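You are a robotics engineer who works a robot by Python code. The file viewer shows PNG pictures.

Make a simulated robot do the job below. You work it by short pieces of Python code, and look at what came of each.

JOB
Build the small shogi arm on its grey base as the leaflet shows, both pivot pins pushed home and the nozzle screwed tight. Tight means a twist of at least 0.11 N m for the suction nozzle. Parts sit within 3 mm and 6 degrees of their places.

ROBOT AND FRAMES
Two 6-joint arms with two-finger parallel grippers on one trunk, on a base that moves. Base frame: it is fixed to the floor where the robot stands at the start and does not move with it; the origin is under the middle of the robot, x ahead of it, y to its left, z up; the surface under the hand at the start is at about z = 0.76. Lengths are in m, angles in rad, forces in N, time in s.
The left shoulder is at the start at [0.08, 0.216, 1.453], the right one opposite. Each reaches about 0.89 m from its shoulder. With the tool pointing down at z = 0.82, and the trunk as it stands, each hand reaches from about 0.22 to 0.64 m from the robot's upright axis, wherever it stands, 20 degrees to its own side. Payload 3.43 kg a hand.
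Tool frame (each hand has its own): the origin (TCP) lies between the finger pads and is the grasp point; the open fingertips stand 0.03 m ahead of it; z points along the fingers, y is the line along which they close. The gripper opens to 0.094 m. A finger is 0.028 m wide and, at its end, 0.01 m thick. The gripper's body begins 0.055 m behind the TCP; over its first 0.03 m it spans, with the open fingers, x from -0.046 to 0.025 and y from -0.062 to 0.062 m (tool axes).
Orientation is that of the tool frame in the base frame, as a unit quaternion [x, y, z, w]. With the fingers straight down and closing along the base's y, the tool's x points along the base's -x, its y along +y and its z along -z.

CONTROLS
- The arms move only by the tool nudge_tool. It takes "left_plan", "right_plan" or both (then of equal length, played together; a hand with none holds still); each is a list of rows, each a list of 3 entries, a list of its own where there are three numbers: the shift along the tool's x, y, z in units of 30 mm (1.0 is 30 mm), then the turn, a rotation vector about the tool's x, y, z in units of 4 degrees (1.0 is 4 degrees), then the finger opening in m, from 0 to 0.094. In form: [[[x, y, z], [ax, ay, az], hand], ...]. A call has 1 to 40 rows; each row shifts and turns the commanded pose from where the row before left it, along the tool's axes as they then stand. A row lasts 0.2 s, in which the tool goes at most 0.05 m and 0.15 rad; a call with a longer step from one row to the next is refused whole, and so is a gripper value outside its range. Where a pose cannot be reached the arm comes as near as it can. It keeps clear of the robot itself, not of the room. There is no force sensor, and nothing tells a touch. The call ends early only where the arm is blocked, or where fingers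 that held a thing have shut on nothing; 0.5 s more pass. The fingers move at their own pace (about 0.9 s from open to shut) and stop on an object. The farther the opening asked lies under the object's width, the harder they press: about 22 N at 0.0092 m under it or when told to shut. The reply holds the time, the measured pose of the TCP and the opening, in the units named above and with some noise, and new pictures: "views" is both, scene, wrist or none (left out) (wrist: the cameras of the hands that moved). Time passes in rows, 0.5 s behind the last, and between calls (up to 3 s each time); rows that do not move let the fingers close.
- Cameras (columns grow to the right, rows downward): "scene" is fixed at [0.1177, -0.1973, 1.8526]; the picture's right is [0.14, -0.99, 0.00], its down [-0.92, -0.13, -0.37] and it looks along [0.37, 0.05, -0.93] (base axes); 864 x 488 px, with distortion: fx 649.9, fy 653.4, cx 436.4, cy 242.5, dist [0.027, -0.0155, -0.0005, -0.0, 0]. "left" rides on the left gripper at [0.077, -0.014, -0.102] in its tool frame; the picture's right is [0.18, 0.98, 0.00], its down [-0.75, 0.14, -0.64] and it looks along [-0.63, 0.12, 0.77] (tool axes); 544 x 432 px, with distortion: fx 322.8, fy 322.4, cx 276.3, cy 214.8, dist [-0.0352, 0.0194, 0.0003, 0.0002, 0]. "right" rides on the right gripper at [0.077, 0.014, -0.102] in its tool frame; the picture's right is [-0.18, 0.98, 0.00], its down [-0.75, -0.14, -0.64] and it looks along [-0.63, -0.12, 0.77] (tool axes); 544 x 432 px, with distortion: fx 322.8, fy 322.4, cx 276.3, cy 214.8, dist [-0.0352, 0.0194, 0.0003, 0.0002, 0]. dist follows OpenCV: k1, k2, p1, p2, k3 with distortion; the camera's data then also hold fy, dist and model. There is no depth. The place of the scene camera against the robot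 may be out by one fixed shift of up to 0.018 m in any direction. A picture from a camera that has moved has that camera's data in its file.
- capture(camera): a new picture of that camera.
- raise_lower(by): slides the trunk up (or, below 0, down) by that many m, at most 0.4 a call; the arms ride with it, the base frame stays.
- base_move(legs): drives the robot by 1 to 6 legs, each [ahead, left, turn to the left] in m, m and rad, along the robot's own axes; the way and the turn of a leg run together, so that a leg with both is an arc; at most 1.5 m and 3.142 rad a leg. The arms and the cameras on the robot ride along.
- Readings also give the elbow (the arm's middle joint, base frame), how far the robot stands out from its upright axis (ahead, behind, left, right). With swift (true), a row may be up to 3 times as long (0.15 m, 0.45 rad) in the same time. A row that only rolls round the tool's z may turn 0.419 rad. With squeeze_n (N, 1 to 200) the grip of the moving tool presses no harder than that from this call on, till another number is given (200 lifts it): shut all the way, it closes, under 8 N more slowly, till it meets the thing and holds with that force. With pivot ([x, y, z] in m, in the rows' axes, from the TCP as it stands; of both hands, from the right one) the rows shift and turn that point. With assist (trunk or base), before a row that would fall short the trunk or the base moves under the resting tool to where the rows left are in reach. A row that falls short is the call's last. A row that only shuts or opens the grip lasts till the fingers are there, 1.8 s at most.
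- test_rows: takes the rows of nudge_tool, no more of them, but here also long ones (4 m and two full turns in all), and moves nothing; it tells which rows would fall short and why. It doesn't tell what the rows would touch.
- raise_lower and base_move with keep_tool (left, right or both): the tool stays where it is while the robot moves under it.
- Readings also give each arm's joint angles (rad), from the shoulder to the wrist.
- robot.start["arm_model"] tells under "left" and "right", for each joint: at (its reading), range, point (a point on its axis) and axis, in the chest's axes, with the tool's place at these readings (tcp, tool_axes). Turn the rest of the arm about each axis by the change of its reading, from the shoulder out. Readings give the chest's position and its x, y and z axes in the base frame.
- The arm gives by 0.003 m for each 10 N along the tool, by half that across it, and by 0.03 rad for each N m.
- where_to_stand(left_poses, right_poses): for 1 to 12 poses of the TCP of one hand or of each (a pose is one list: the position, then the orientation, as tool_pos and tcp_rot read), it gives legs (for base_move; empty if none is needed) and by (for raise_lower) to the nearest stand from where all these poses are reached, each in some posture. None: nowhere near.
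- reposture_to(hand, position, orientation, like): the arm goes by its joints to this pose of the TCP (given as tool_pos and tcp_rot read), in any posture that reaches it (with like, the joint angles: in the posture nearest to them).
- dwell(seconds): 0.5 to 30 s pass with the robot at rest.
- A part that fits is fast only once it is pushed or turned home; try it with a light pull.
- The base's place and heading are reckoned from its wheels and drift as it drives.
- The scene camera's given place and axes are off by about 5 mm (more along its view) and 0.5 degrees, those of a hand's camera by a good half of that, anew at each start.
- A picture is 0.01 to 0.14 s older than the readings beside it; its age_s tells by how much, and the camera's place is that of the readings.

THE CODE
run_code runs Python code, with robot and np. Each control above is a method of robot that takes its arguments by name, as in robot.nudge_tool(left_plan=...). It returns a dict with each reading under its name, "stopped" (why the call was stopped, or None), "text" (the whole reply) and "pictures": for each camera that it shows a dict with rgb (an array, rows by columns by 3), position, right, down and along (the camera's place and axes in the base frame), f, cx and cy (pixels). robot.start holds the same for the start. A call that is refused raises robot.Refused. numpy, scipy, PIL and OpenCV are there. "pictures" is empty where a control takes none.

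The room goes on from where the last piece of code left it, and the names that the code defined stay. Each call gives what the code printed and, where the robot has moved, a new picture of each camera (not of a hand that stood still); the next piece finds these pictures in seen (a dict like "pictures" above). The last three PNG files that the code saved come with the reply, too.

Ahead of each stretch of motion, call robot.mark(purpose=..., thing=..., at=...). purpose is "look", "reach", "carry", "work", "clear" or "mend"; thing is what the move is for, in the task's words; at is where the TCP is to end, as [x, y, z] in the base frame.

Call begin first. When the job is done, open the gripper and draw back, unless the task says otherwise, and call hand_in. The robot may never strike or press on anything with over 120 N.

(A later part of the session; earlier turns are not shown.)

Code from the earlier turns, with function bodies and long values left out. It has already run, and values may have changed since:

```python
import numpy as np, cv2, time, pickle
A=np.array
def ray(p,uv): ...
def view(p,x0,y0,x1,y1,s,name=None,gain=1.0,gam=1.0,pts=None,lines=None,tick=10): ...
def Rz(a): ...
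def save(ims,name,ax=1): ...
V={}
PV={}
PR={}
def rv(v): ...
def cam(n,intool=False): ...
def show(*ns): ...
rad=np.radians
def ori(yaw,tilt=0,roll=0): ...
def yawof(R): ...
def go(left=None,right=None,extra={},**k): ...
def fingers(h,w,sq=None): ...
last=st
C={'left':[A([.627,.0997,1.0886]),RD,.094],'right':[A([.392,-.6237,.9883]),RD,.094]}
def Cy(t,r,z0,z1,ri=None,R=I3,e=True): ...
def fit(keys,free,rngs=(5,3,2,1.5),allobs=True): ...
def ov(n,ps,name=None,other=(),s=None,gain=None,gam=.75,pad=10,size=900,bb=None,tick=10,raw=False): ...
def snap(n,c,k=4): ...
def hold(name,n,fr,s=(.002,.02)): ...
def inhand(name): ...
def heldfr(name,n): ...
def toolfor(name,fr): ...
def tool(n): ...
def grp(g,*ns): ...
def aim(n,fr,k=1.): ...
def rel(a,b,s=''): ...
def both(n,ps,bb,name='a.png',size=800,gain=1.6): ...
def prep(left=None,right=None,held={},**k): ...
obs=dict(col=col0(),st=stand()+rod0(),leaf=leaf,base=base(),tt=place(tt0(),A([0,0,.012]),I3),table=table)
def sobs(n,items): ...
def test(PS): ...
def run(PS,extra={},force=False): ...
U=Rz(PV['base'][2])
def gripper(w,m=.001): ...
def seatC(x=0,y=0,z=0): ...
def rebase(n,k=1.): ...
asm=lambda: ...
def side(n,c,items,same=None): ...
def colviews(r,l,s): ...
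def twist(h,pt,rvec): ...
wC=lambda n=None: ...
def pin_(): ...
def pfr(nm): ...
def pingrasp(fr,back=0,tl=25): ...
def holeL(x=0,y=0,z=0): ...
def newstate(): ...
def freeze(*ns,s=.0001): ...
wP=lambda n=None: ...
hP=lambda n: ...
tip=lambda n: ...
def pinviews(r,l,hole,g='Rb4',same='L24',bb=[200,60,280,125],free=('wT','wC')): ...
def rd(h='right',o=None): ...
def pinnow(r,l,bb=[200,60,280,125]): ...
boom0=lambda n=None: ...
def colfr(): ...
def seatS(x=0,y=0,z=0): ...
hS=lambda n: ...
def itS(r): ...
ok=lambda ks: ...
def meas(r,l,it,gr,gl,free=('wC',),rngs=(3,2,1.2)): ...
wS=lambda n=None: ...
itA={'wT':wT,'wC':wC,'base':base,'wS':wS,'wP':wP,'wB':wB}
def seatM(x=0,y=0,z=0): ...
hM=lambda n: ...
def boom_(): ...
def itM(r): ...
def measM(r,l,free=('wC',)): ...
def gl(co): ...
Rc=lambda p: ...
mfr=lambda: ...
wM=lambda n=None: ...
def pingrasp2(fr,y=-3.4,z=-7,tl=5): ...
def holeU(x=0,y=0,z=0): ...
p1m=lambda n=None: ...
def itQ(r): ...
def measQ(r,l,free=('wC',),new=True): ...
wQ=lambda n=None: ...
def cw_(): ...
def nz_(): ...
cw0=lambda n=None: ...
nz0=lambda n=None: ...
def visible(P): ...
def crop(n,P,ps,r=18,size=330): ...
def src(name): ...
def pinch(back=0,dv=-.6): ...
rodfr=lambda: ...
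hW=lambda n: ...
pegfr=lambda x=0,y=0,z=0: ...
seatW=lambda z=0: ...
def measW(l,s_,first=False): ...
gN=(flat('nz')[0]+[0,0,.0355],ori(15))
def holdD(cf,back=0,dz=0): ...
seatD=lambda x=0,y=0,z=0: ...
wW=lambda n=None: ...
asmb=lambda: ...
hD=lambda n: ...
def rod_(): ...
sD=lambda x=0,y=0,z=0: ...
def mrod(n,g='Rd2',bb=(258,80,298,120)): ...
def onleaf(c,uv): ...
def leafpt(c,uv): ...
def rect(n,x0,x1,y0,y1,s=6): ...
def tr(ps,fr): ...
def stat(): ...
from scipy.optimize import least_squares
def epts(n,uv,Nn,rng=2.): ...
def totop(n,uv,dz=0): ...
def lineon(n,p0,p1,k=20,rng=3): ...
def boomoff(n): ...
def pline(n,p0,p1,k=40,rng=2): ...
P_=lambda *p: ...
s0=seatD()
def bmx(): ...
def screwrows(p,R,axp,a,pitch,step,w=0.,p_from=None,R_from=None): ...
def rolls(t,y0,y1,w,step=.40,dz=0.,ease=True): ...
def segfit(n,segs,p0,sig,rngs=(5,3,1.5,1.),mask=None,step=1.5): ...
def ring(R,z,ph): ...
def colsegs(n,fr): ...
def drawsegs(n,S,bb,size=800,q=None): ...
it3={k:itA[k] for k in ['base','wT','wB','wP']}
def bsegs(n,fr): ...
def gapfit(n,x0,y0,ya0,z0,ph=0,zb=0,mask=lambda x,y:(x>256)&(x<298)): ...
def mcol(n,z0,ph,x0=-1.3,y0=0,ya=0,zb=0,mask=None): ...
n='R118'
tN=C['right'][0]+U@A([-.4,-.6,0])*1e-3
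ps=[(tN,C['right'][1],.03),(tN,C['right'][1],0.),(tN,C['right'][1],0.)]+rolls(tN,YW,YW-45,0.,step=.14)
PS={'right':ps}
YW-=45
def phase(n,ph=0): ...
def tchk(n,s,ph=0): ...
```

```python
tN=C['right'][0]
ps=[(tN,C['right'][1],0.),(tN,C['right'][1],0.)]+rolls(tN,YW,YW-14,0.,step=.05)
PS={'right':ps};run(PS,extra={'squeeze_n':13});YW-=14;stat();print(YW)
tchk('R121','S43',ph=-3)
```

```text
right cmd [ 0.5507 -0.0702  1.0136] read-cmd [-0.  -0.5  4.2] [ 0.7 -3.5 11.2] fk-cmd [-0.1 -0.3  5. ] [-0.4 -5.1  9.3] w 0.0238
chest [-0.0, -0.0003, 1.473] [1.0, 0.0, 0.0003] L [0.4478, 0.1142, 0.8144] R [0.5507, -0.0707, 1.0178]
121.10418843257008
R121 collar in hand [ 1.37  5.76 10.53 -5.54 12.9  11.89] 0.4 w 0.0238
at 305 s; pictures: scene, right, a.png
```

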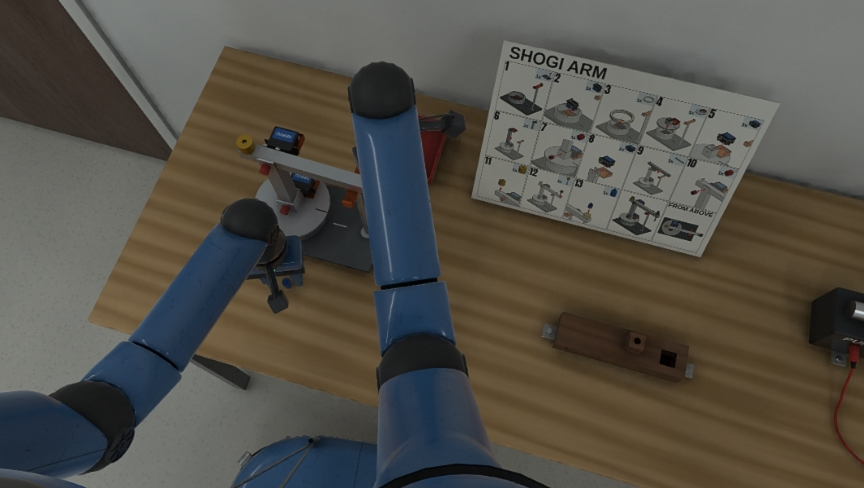

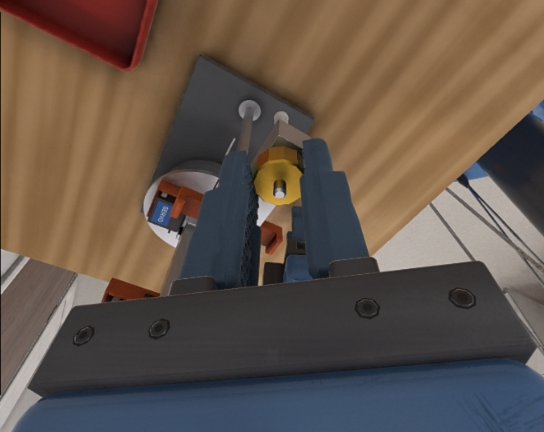

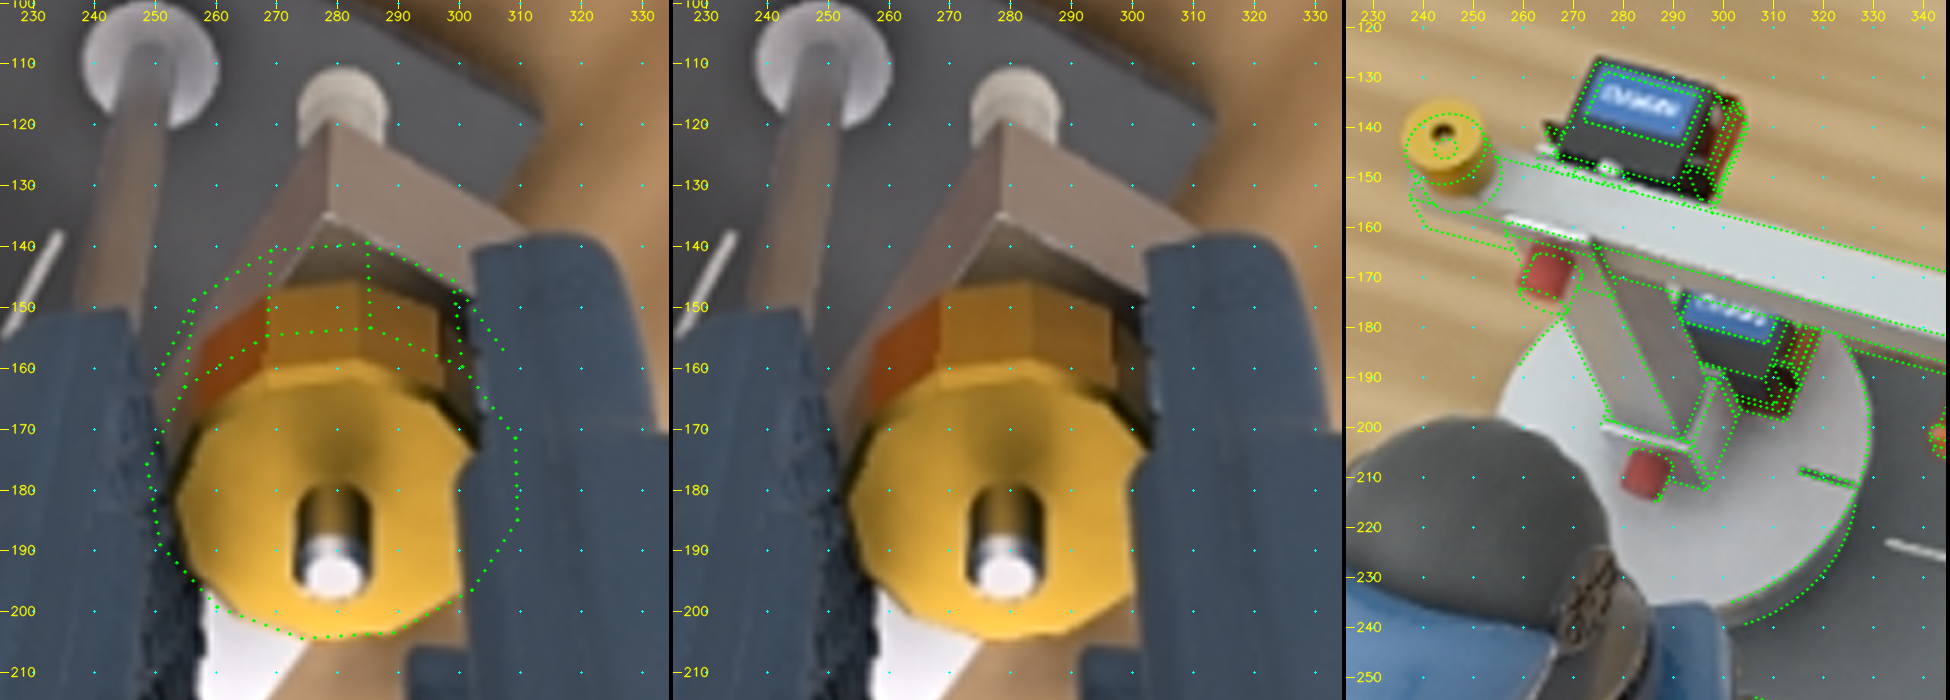

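```python
def phase(n,ph=0,p0=(0,0,0)):
    t,R=tool(n);fr=(t+R@[0,0,.0365],R@A([[0,1,0],[1,0,0],[0,0,-1.]]))
    p,q,e=segfit(n,colsegs(n,fr),[*p0,ph,12.9,12],[1,1,1,20,.02,.1],rngs=(2,1.5,1),mask=lambda x,y:(x>256)&(x<298));print(n,'collar in hand',np.round(p,2),round(e,2),'w',V[n]['w'])
    return drawsegs(n,colsegs(n,fr)(p),(225,100,335,215),700)
a=phase('R121',-3,(0,-2.5,0))
q0=A(last['right_joint angles'])
robot.mark(purpose='clear',thing='suction nozzle',at=[float(x) for x in C['right'][0]])
fingers('right',.037);stat();print(A(last['right_joint angles'])-q0)
snap('R122','right',4);grp('Rd3','R122');b=phase('R122',-3,(0,-2.,0))
for n in ['R120','R121','R122']:
    sobs(n,itA);fit([(n,'base')],['d_'+n],(3,2,1.2),False)
rel((tool('R121')[0],U),(tool('R122')[0],tool('R122')[1]@tool('R121')[1].T@U),'spring')
save([a,b],'a.png')
# far-field feature flow
g=lambda n:cv2.cvtColor(np.clip(A(cam(n)['rgb']),0,255).astype(np.uint8),cv2.COLOR_RGB2GRAY)
m=np.zeros((432,544),np.uint8);m[5:250,5:140]=1;m[5:250,360:540]=1;m[5:95,:]=1
p=cv2.goodFeaturesToTrack(g('R121'),150,.01,6,mask=m);p2,s_,_=cv2.calcOpticalFlowPyrLK(g('R121'),g('R122'),p,None,winSize=(15,15))
p=p[:,0];p2=p2[:,0];c=cam('R121')
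D=A([np.ravel(ray(c,x.astype(float))) for x in p]);D/=np.linalg.norm(D,axis=1)[:,None];D2=A([np.ravel(ray(c,x.astype(float))) for x in p2]);D2/=np.linalg.norm(D2,axis=1)[:,None]
dist=np.where(D[:,2]<-.45,(.76-c['position'][2])/np.minimum(D[:,2],-.1),1.5);X=c['position']+D*dist[:,None];dist[X[:,0]<.3]=1.3
def f(x):
    Y=(D*dist[:,None]-x[:3]*1e-3)@rv(x[3:]*1e-3);Y/=np.linalg.norm(Y,axis=1)[:,None];return ((Y-D2)*320).ravel()
r=least_squares(f,np.zeros(6),loss='soft_l1',f_scale=.1);print(len(p),np.round(r.x,2),np.median(abs(r.fun)))
```

```text
R121 collar in hand [-0.11 -2.8  -0.43 -2.94 12.9  11.91] 0.18 w 0.0238
right cmd [ 0.5507 -0.0702  1.0136] read-cmd [-1.1 -0.3  3.3] [-1.  -2.5  4. ] fk-cmd [-1.5 -0.7  3.4] [-1.3 -1.7  2.3] w 0.0371
chest [0.0005, -0.0001, 1.473] [1.0, 0.0, -0.0002] L [0.4481, 0.1144, 0.8143] R [0.5496, -0.0705, 1.0169]
[ 0.    -0.004  0.     0.002  0.    -0.001  0.007]
R122 collar in hand [-0.84 -2.24 -0.1  -1.1  12.9  12.  ] 0.13 w 0.0371
rms 0.35 n 506 N 6
rms 0.35 n 531 N 6
rms 0.35 n 541 N 6
spring mm [-0.21 -0.69 -0.52] deg [-0.06 -0.05 -0.44]
50 [-0.93  1.48 -0.3  -3.28  1.49 -8.24] 0.19710381196153648
at 306 s; pictures: scene, right, a.png
```

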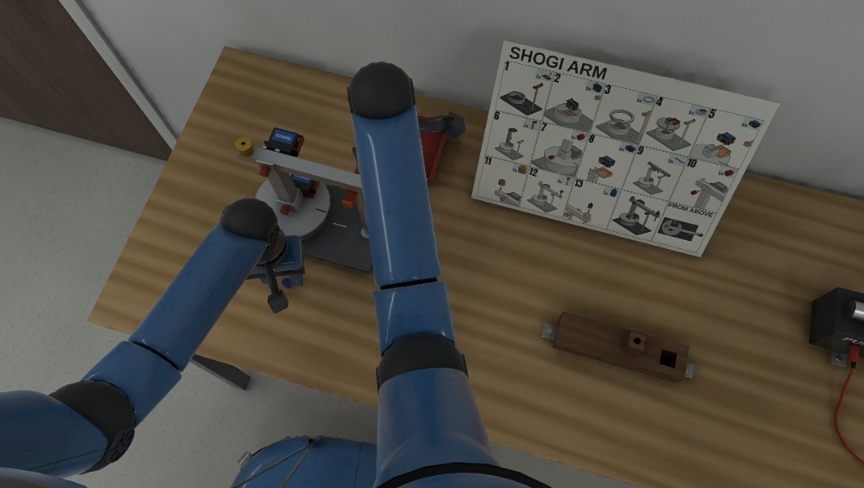

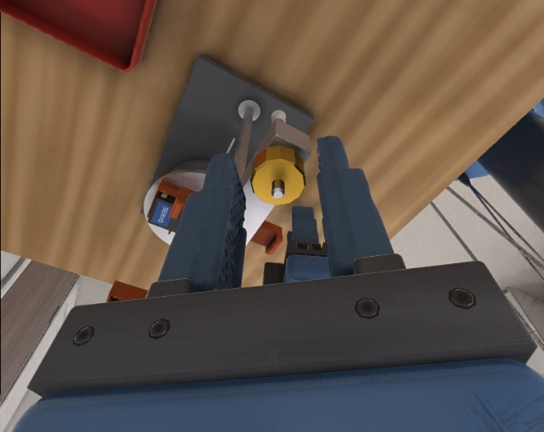

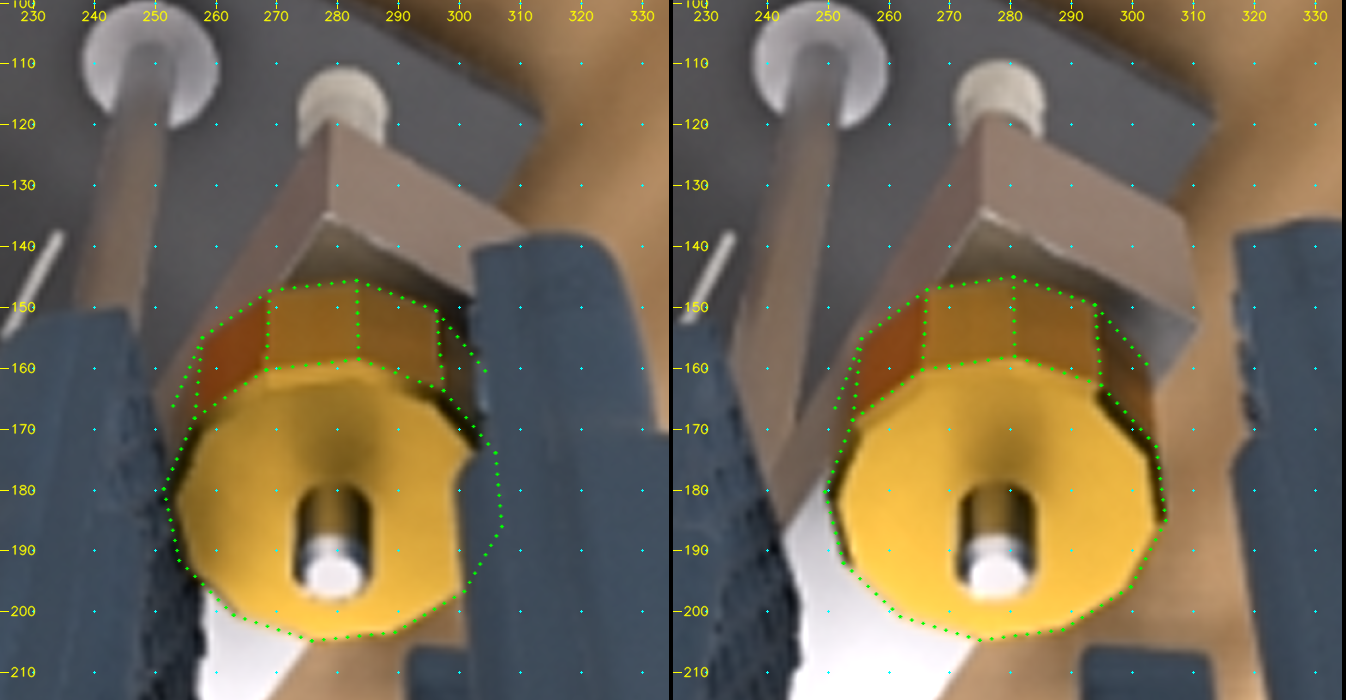

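```python
print(gN, PV['nz'], PV['nzm'])
import inspect
print(nz0() if callable(nz0) else nz0)
n='L78';snap(n,'left',4);grp('Ln1',n)
its={'base':itA['base'],'nz':nz0}
sobs(n,its);fit([(n,k) for k in its],['d_'+n],(3,2,1.2),False);show('d_'+n,'d_L77')
rel(gN,tool(n),'tool');rel(gN,tool('L77'),'tool77')
save([ov(n,nz0()+itA['base'](),size=800,bb=(245,115,315,185)),ov(n,nz0()+itA['base'](),size=1100,bb=(0,90,360,352))[:800]],'a.png')
```

```text
(array([0.4484, 0.1162, 0.7945]), array([[-0.9659, -0.2588,  0.    ],
       [-0.2588,  0.9659,  0.    ],
       [ 0.    ,  0.    , -1.    ]])) [0.4484 0.1162 0.    ] [0.0072 0.0161 0.0032 0.0217]
[{'k': 'c', 'r': np.float64(0.007170995668387177), 'z0': 0, 'z1': np.float64(0.016117679946974776), 'ri': None, 'R': array([[ 1., -0.,  0.],
       [ 0.,  1.,  0.],
       [ 0.,  0.,  1.]]), 't': array([0.4484, 0.1162, 0.759 ]), 'e': True}, {'k': 'c', 'r': np.float64(0.0032130322638657194), 'z0': np.float64(0.016117679946974776), 'z1': np.float64(0.021678693905847615), 'ri': None, 'R': array([[ 1., -0.,  0.],
       [ 0.,  1.,  0.],
       [ 0.,  0.,  1.]]), 't': array([0.4484, 0.1162, 0.759 ]), 'e': True}]
rms 0.36 n 478 N 6
d_L78 [-0.  -0.6  0.2 -0.7  1.6 -0.1] +- [0.1 0.1 0.2 0.9 1.  0.7]
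d_L77 [ 0.2 -0.1  0.3  0.1  1.1 -0.1] +- [0.]
tool mm [  0.6   -2.95 -22.16] deg [-0.42  0.56  0.1 ]
tool77 mm [  0.81  -2.97 -21.91] deg [-0.43  0.59  0.1 ]
at 306 s; pictures: a.png
```

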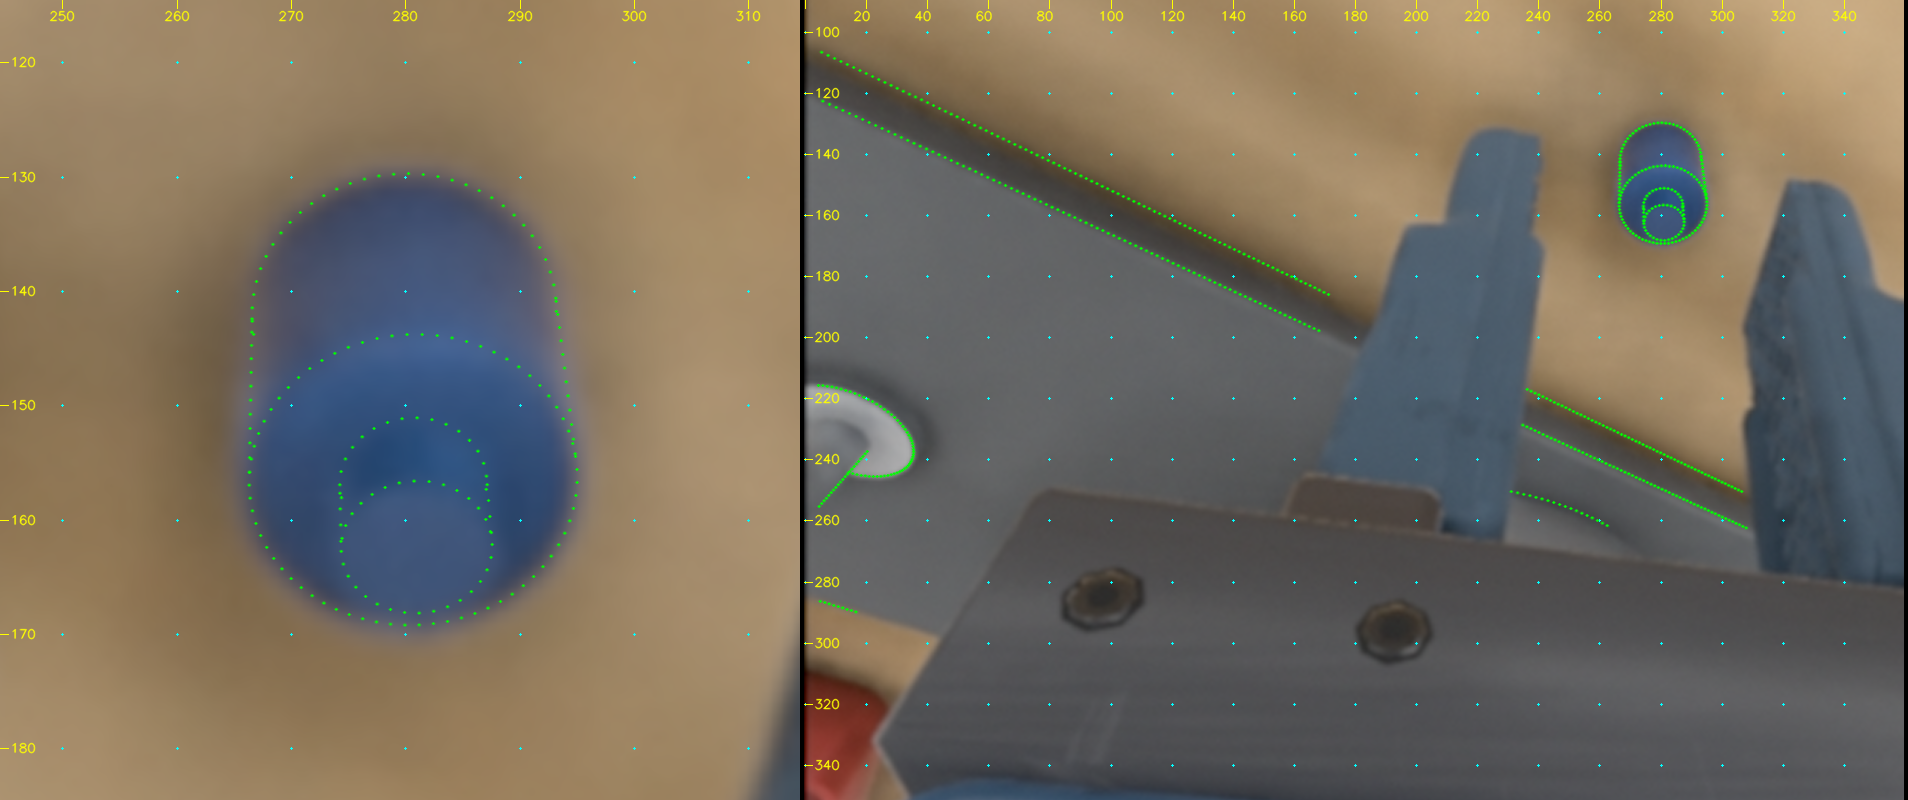

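```python
t0,R0,_=C['right']
Rr=ori(82,50);tR=seatD(135,0,28)[0]
print(Rr, tR, tR+Rr@A([.077,.014,-.102])-seatD()[0])
obs['rod']=tr([Cy([0,0,0],.013,0,.014),Cy([0,0,0],.003,.014,.022),Cy([0,0,0],.005,-.064,0)],seatD(-2,0,0))
PS=prep(right=[(t0+[0,0,.028],R0,.05,.025),(seatD(55,0,68)[0],ori(100,18),.06),(tR,Rr,.06)],blend=1.5)
print(test(PS))
```

```text
[[-0.0895 -0.9903  0.1066]
 [-0.6365  0.1392  0.7586]
 [-0.766   0.     -0.6428]] [ 0.534  -0.2052  1.0079] [-0.0503 -0.2581  0.0346]
lean [1, 2, 2, 3, 3, 3, 2, 1, 0, 0, 0]
right 11 rows err 0.0000 margin [1.54 1.43 0.94 1.98 0.05 1.19] end [ 0.32  0.28  1.42  0.88 -1.8  -1.59] elbow [ 0.21 -0.26  1.14] minz 1.14 maxdq 0.12
  step 0.019 0.133
right clear {'fing-base': (27.6, 0), 'fing-boom': (12.1, 0), 'fing-rod': (5.8, 0)}
arm-arm 0.107 @0 links-obs 0.053 @0
every row is in reach
at 306 s; pictures: scene
```

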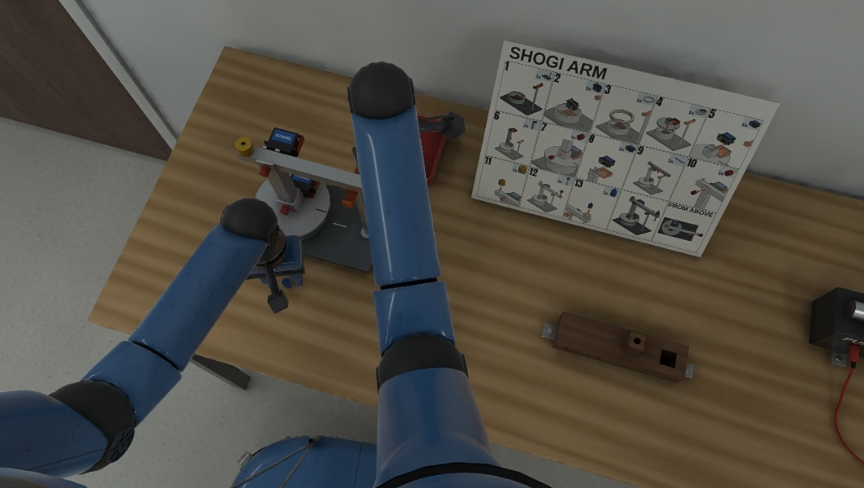

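```python
robot.mark(purpose='clear',thing='suction nozzle',at=[float(x) for x in tR])
run(PS,extra={'squeeze_n':200})
tg=aim('L78',gN,.9)
robot.mark(purpose='reach',thing='blue fitting',at=[float(x) for x in gN[0]])
go(left=[(tg[0]+[0,0,.0008],tg[1],.03,.012)],blend=1)
n='L79';snap(n,'left',4);grp('Ln1',n)
sobs(n,its);fit([(n,k) for k in its],['d_'+n],(4,3,2,1.2),False);show('d_'+n)
rel(gN,tool(n),'tool')
save([ov(n,nz0()+itA['base'](),size=800,bb=(240,135,320,215)),ov(n,nz0()+itA['base'](),size=1100,bb=(0,90,360,352))[:800]],'a.png')
```

```text
right cmd [ 0.534  -0.2052  1.0079] read-cmd [-1.   0.1  4.9] [-1.3 -2.2 10.6] fk-cmd [ 0.1 -0.5  6.3] [ 0.3 -4.8  7.2] w 0.0599
left cmd [0.4482 0.1189 0.797 ] read-cmd [ 1.4 -2.3 -2.7] [ 8.6  6.8 -4.7] fk-cmd [ 0.9 -1.8 -1.9] [10.   6.6 -3.2] w 0.0302
rms 0.38 n 356 N 6
d_L79 [-0.2 -0.2 -0.6 -0.3  0.9  0.4] +- [0.1 0.1 0.2 1.  1.1 0.7]
tool mm [-1.13 -0.8  -0.63] deg [-0.33  0.    0.1 ]
at 310 s; pictures: scene, right, left, a.png
```

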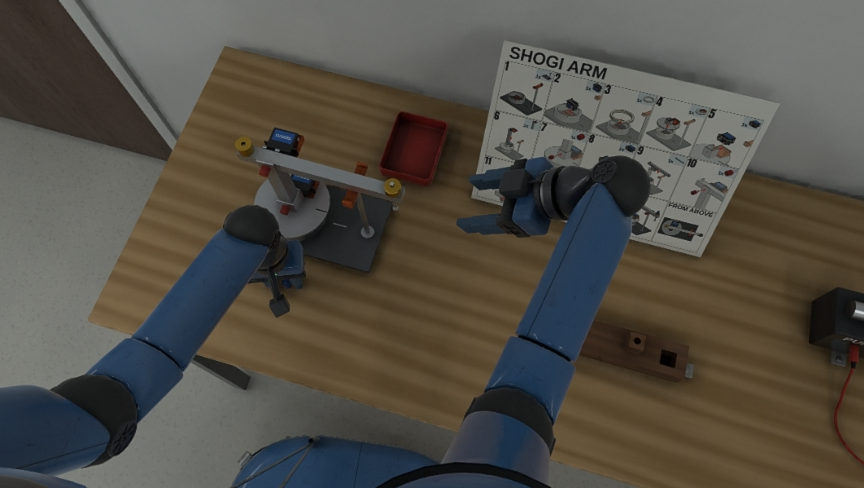

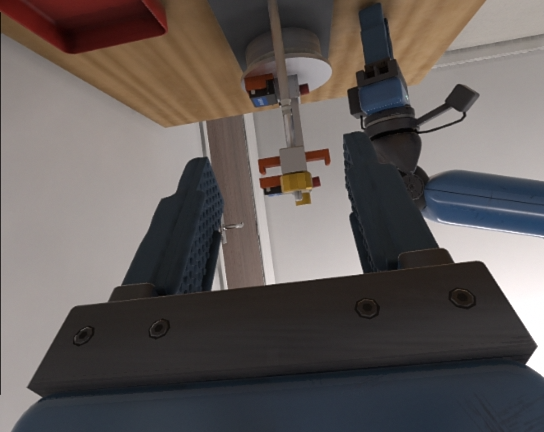

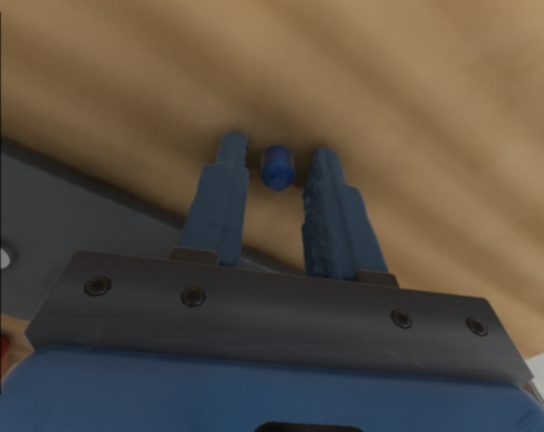

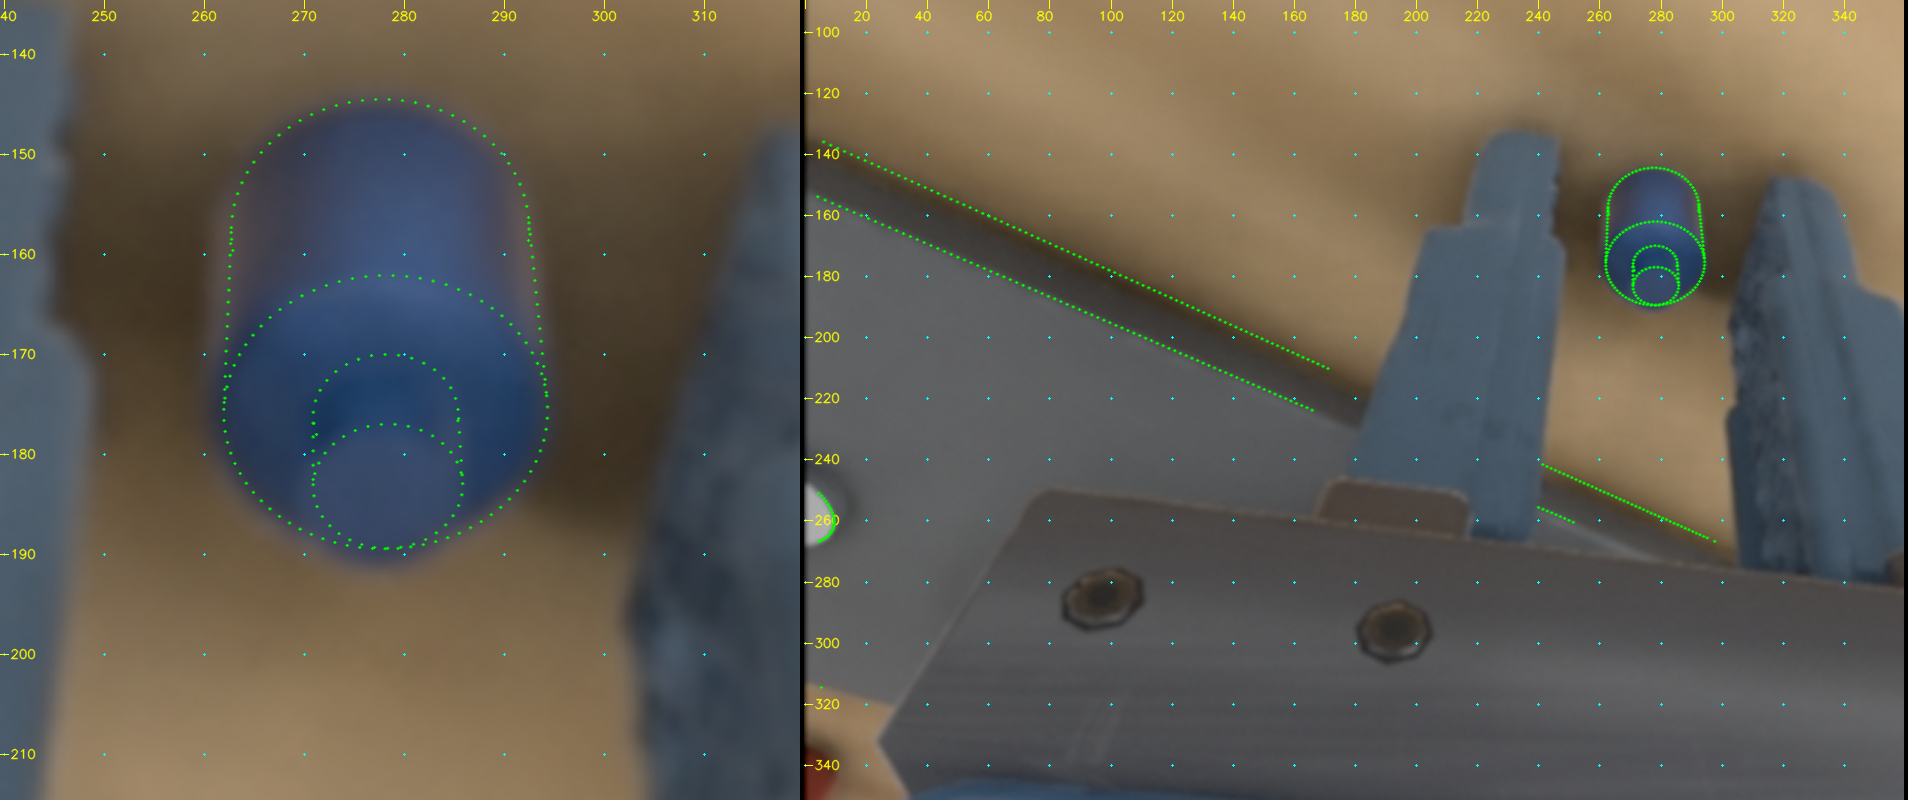

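```python
t0,R0,_=C['left'];t1=t0+R0@A([.0005,.0006,0])
run({'left':[(t1,R0,.022),(t1,R0,0.),(t1,R0,0.)]})
n='L80';snap(n,'left',4);grp('Ln1',n)
snap('R123','right',4);grp('Rd4','R123');snap('S44','scene',4)
PV['nzm'][:]=[.0075,.016,.0035,.0225]
def rod2(): return tr([Cy([0,0,0],.0128,.001,.013),Cy([0,0,0],.0118,.013,.014,e=False),Cy([0,0,0],.003,.014,.0215),Cy([0,0,0],.003,-.05,-.02),Cy([0,0,0],.0045,-.062,-.052)],seatD())
itB=dict(itA);itB['wD']=rod2
newstate()
for k in ['wC','wM']: print(PR[k])
for m in ['R123','S44']: sobs(m,itB)
ks=[(m,k) for m in ['R123','S44'] for k in itB]
fit([(m,k) for m in ['R123','S44'] for k in it3],['d_R123','g_Rd4','d_S44'],(4,3,2),False)
fit(ks,['d_R123','g_Rd4','d_S44','wC','wM'],(3,2,1.2),False);show('d_R123','g_Rd4','d_S44','wC','wM');rel(s0,seatD(),'seat')
allp=lambda:sum([m() for m in itB.values()],[])
save([ov('L80',nz0(),size=600,bb=(240,135,320,215)),ov('R123',nz0(),size=600,bb=(345,0,405,60))],'a.png')
both('R123',allp(),(240,70,345,215),'b.png',size=1000,gain=1.4)
both('S44',allp(),(230,120,415,245),'c.png',size=950)
```

```text
left cmd [0.4475 0.1194 0.797 ] read-cmd [ 0.9 -2.1 -2.9] [ 8.6  6.8 -4.7] fk-cmd [ 1.  -2.1 -2.1] [10.1  6.6 -3.2] w 0.014
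(array([-0.0006, -0.0001,  0.0009, -0.0122,  0.01  , -0.0044]), array([0.0002, 0.0002, 0.0001, 0.01  , 0.01  , 0.01  ]))
(array([ 0.0001,  0.0003, -0.0001,  0.02  , -0.0112,  0.0139]), array([0.0002, 0.0002, 0.0001, 0.004 , 0.003 , 0.01  ]))
rms 0.42 n 966 N 18
rms 0.39 n 1830 N 30
d_R123 [ 0.1 -0.4 -0.3  0.1 -0.4 -0.1] +- [0.5 0.5 0.5 1.4 1.3 1.3]
g_Rd4 [ 0.2 -1.4 -1.   0.2 -1.7 -0.5] +- [0.6 0.6 0.6 1.5 1.4 1.4]
d_S44 [ 0.2 -0.1  0.2  0.  -0.  -0.2] +- [0.2 0.2 0.3 0.2 0.2 0.3]
wC [-0.7 -0.   0.9 -1.7  2.5  0.9] +- [0.2 0.1 0.1 1.3 1.4 3.8]
wM [-0.5  0.5 -0.1 18.7 -0.9 -3.3] +- [0.1 0.1 0.1 3.3 1.6 3.8]
seat mm [-2.3  -2.82  0.14] deg [0. 0. 0.]
at 311 s; pictures: scene, left, a.png, b.png, c.png
```

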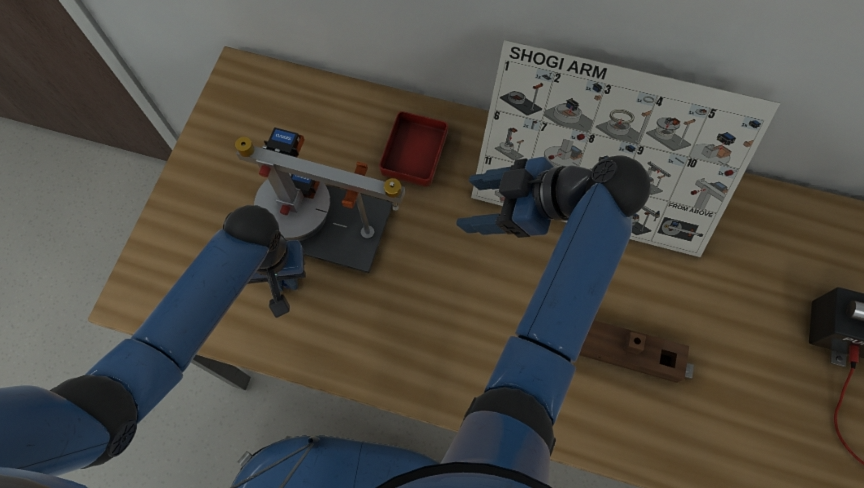

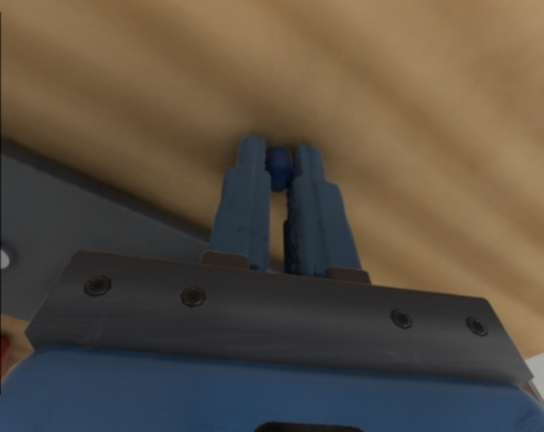

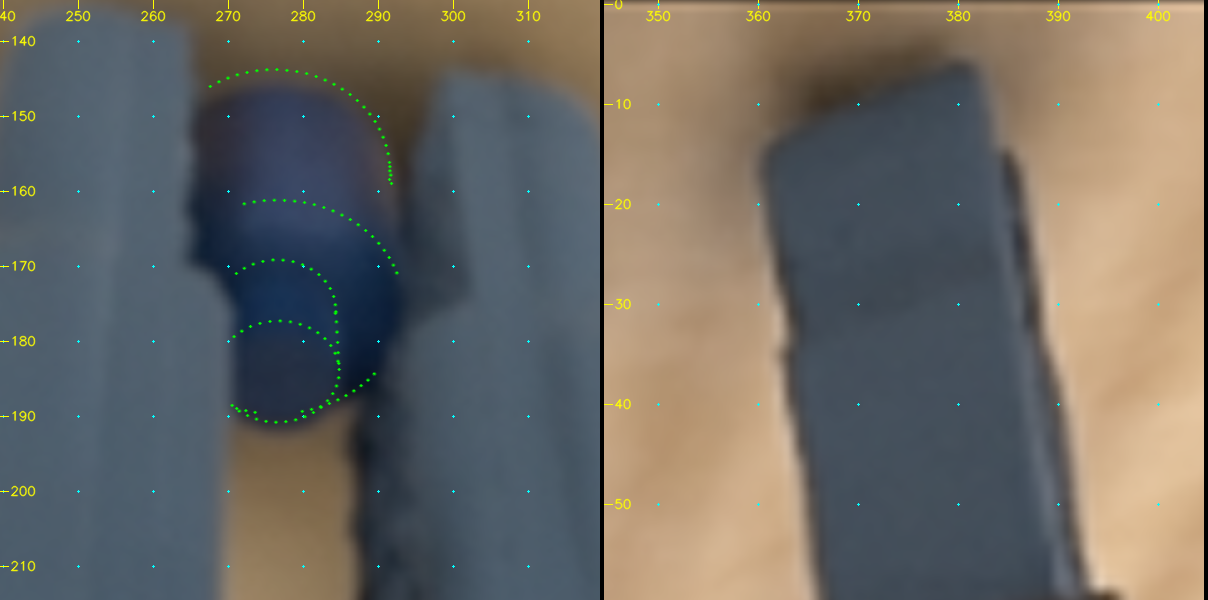

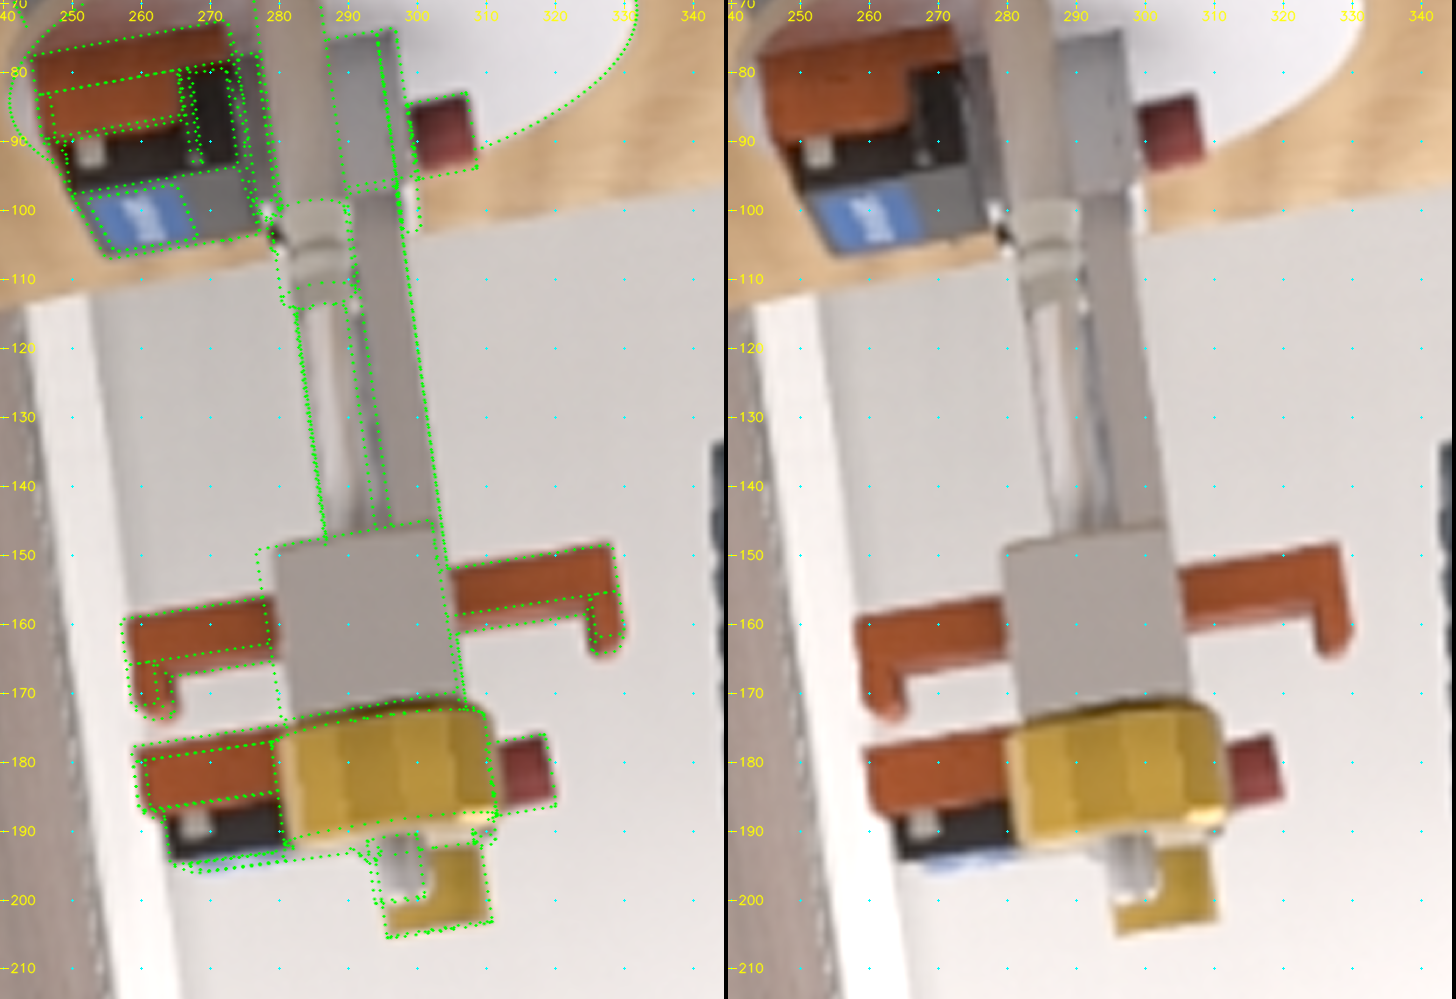

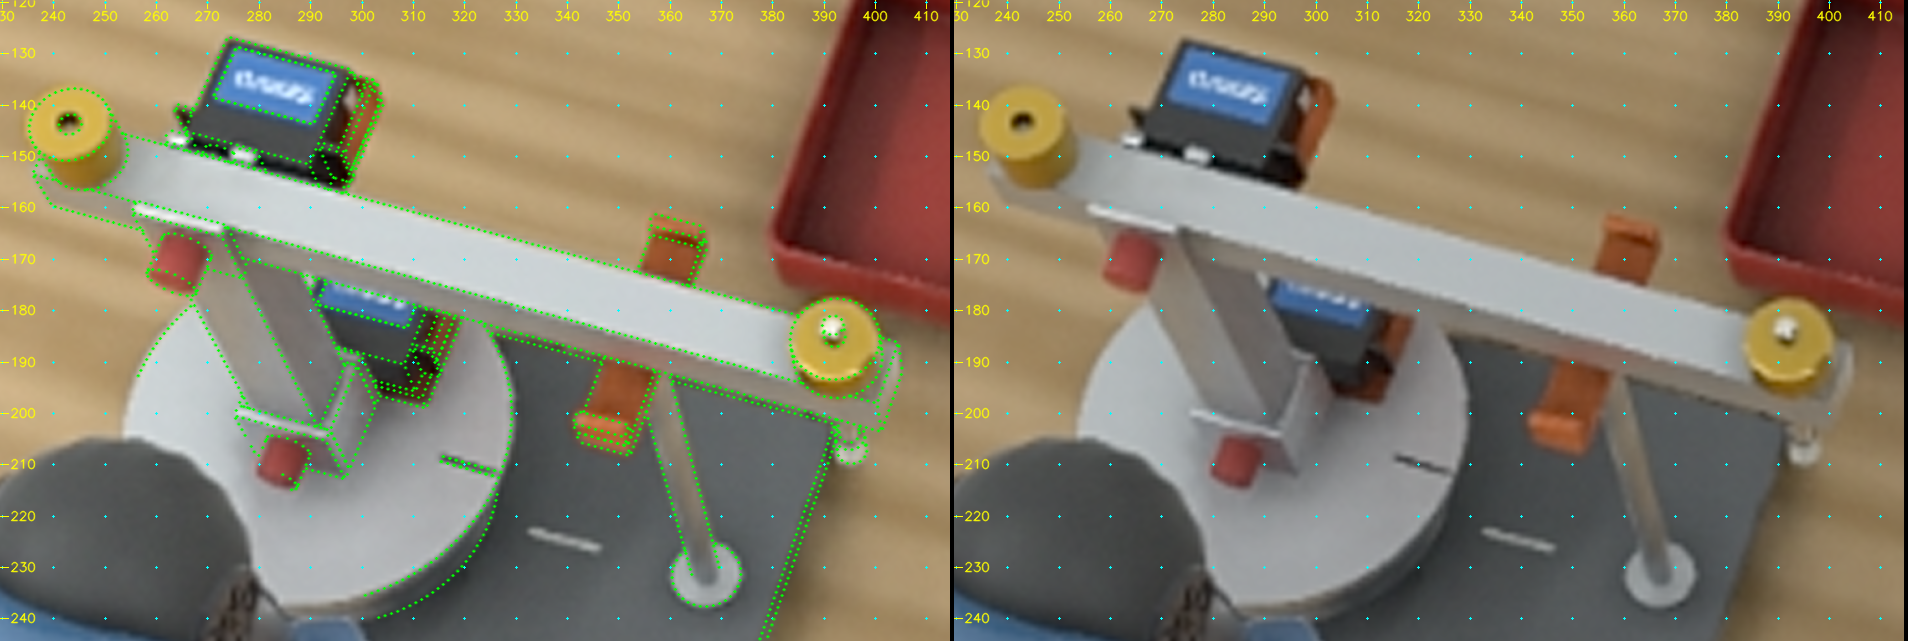

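```python
print(src('hold'))
n='L80'
PV['nzm'][:]=[.0073,.016,.0034,.0225]
sobs(n,its);PV['d_L80'][:]=PV['d_L79']
fit([(n,'base')],['d_'+n],(3,2,1.2),False);show('d_'+n);rel(tool('L79'),tool(n),'moved')
nzs=PV['nz'].copy();PR['nz']=(nzs.copy(),A([.003,.003,1e-4]))
fit([(n,'nz')],['nz'],(3,2,1.5),False);print((PV['nz']-nzs)*1e3)
fN=(A([PV['nz'][0],PV['nz'][1],nz0()[0]['t'][2]]),Rz(rad(15+8))@U)
rel(tool(n),fN,'in hand')
hold('hN',n,fN,[.0005]*3+[.01]*3)
def hN(n): return tr(nz_(),heldfr('hN',n))
save([ov('L80',hN('L80'),size=600,bb=(240,135,320,215),gain=1.8)],'a.png')
stud=lambda x=0,y=0,z=0:seatD(x,y-.7,14+z)
tf=toolfor('hN',stud(0,0,15));print(tf,yawof(tf[1]))
t0,R0,_=C['left']
obs.pop('small',None)
tgt=(tf[0]+[0,.002,.001],rv(-A([.005,.004,0]))@tf[1])
PS=prep(left=[(t0+[0,0,.04],R0,None,.03),(A([.452,.07,1.0]),ori(8),None),(tgt[0]+[-.02,.025,.012],tgt[1],None),(tgt[0],tgt[1],None,.015)],held={'left':tr(nz_(),inhand('hN'))},blend=2)
print(test(PS))
```

```text
['def hold(name,n,fr,s=(.002,.02)):\n    t,R=tool(n);HB[name]=(R.T@(fr[0]-t),R.T@fr[1]);par(name,np.zeros(6),[s[0]]*3+[s[1]]*3 if len(s)==2 else s)\n']
rms 0.34 n 230 N 6
d_L80 [-0.1 -0.2 -0.2 -0.4  1.3  0.5] +- [0.3 0.2 0.3 1.2 1.2 1.1]
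moved mm [ 0.57  0.51 -0.25] deg [-0.01  0.03 -0.  ]
rms 0.39 n 59 N 3
[0.2672 0.4049 0.    ]
in hand mm [ 0.17  0.39 36.39] deg [-126.91  127.27    0.35]
(array([ 0.5496, -0.0694,  1.0454]), array([[-0.99  ,  0.1409,  0.0003],
       [ 0.1409,  0.99  ,  0.006 ],
       [ 0.0006,  0.006 , -1.    ]])) -8.102856910890642
lean [0, 0, 0, 0, 0, 1, 1, 2, 2, 2, 1, 1, 0, 0]
left 14 rows err 0.0000 margin [1.32 1.23 0.79 2.86 0.05 2.48] end [-0.54  0.59  1.28 -0.   -1.87  0.4 ] elbow [0.28 0.1  1.19] minz 1.11 maxdq 0.12
  step 0.040 0.075
left clear {'fing-table': (13.3, 0), 'held-table': (7.0, 0), 'fing-rod': (14.5, 13), 'held-rod': (8.1, 13)}
arm-arm 0.071 @13 links-obs 0.053 @0
every row is in reach
at 311 s; pictures: scene, a.png
```

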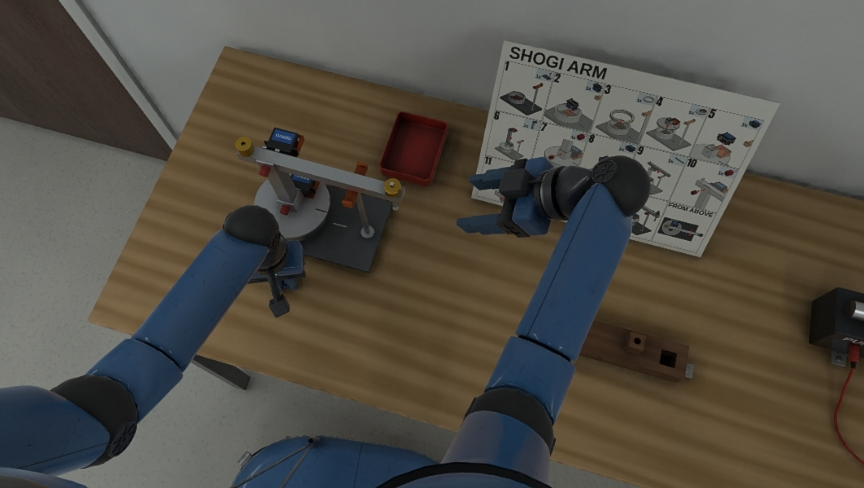

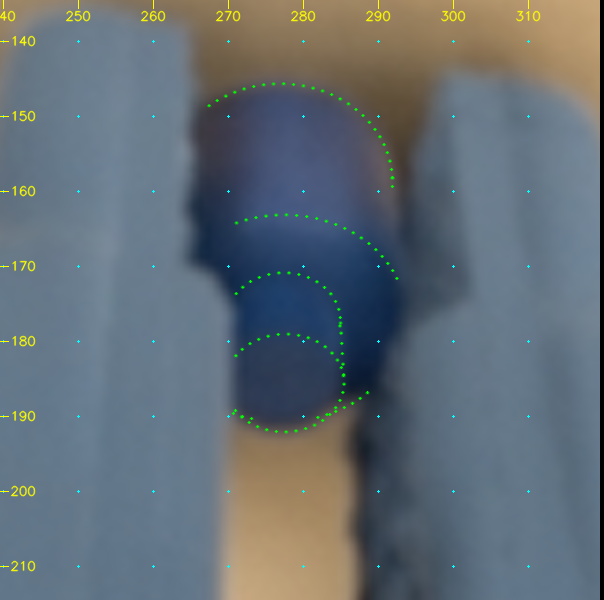

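```python
robot.mark(purpose='carry',thing='blue fitting',at=[float(x) for x in toolfor('hN',stud())[0]])
run(PS)
def mfit(l,r):
    snap(l,'left',4);grp('Ln2',l);snap(r,'right',4);grp('Rd4',r)
    for m in [l,r]: sobs(m,itB)
    fit([(m,k) for m in [l,r] for k in it3],['d_'+l,'d_'+r]+(['g_Ln2'] if l=='L81' else []),(4,3,2,1.2),False);show('d_'+l,'d_'+r,'g_Ln2')
    rel(stud(),heldfr('hN',l),'fitting')
    ps=allp()+hN(l)
    save([ov(l,ps,size=900,bb=(225,100,335,215),gain=1.5),ov(r,ps,size=900,bb=(270,165,330,235),gain=1.5)],'a.png')
    save([ov(l,ps,size=900,bb=(225,100,335,215),gain=1.5,raw=True),ov(r,ps,size=900,bb=(270,165,330,235),gain=1.5,raw=True)],'b.png')
mfit('L81','R124')
```

```text
left cmd [ 0.5496 -0.0674  1.0464] read-cmd [-1.1 -3.7 -3.1] [ 3.   4.  -2.8] fk-cmd [-0.3 -3.6 -1.4] [ 2.1  3.8 -2.7] w 0.014
rms 0.43 n 1591 N 18
d_L81 [ 0.   0.1 -0.3 -0.1  0.1  0.1] +- [0.5 0.5 0.5 1.3 1.3 1.3]
d_R124 [ 0.4 -0.4  0.2  0.4  0.2  1.1] +- [0.2 0.4 0.2 0.8 0.7 0.7]
g_Ln2 [ 0.1  0.5 -1.1 -0.3  0.4  0.5] +- [0.5 0.5 0.6 1.4 1.4 1.4]
fitting mm [ 1.45 -0.49 12.59] deg [-0.   -0.14 -0.09]
at 315 s; pictures: scene, left, a.png, b.png
```

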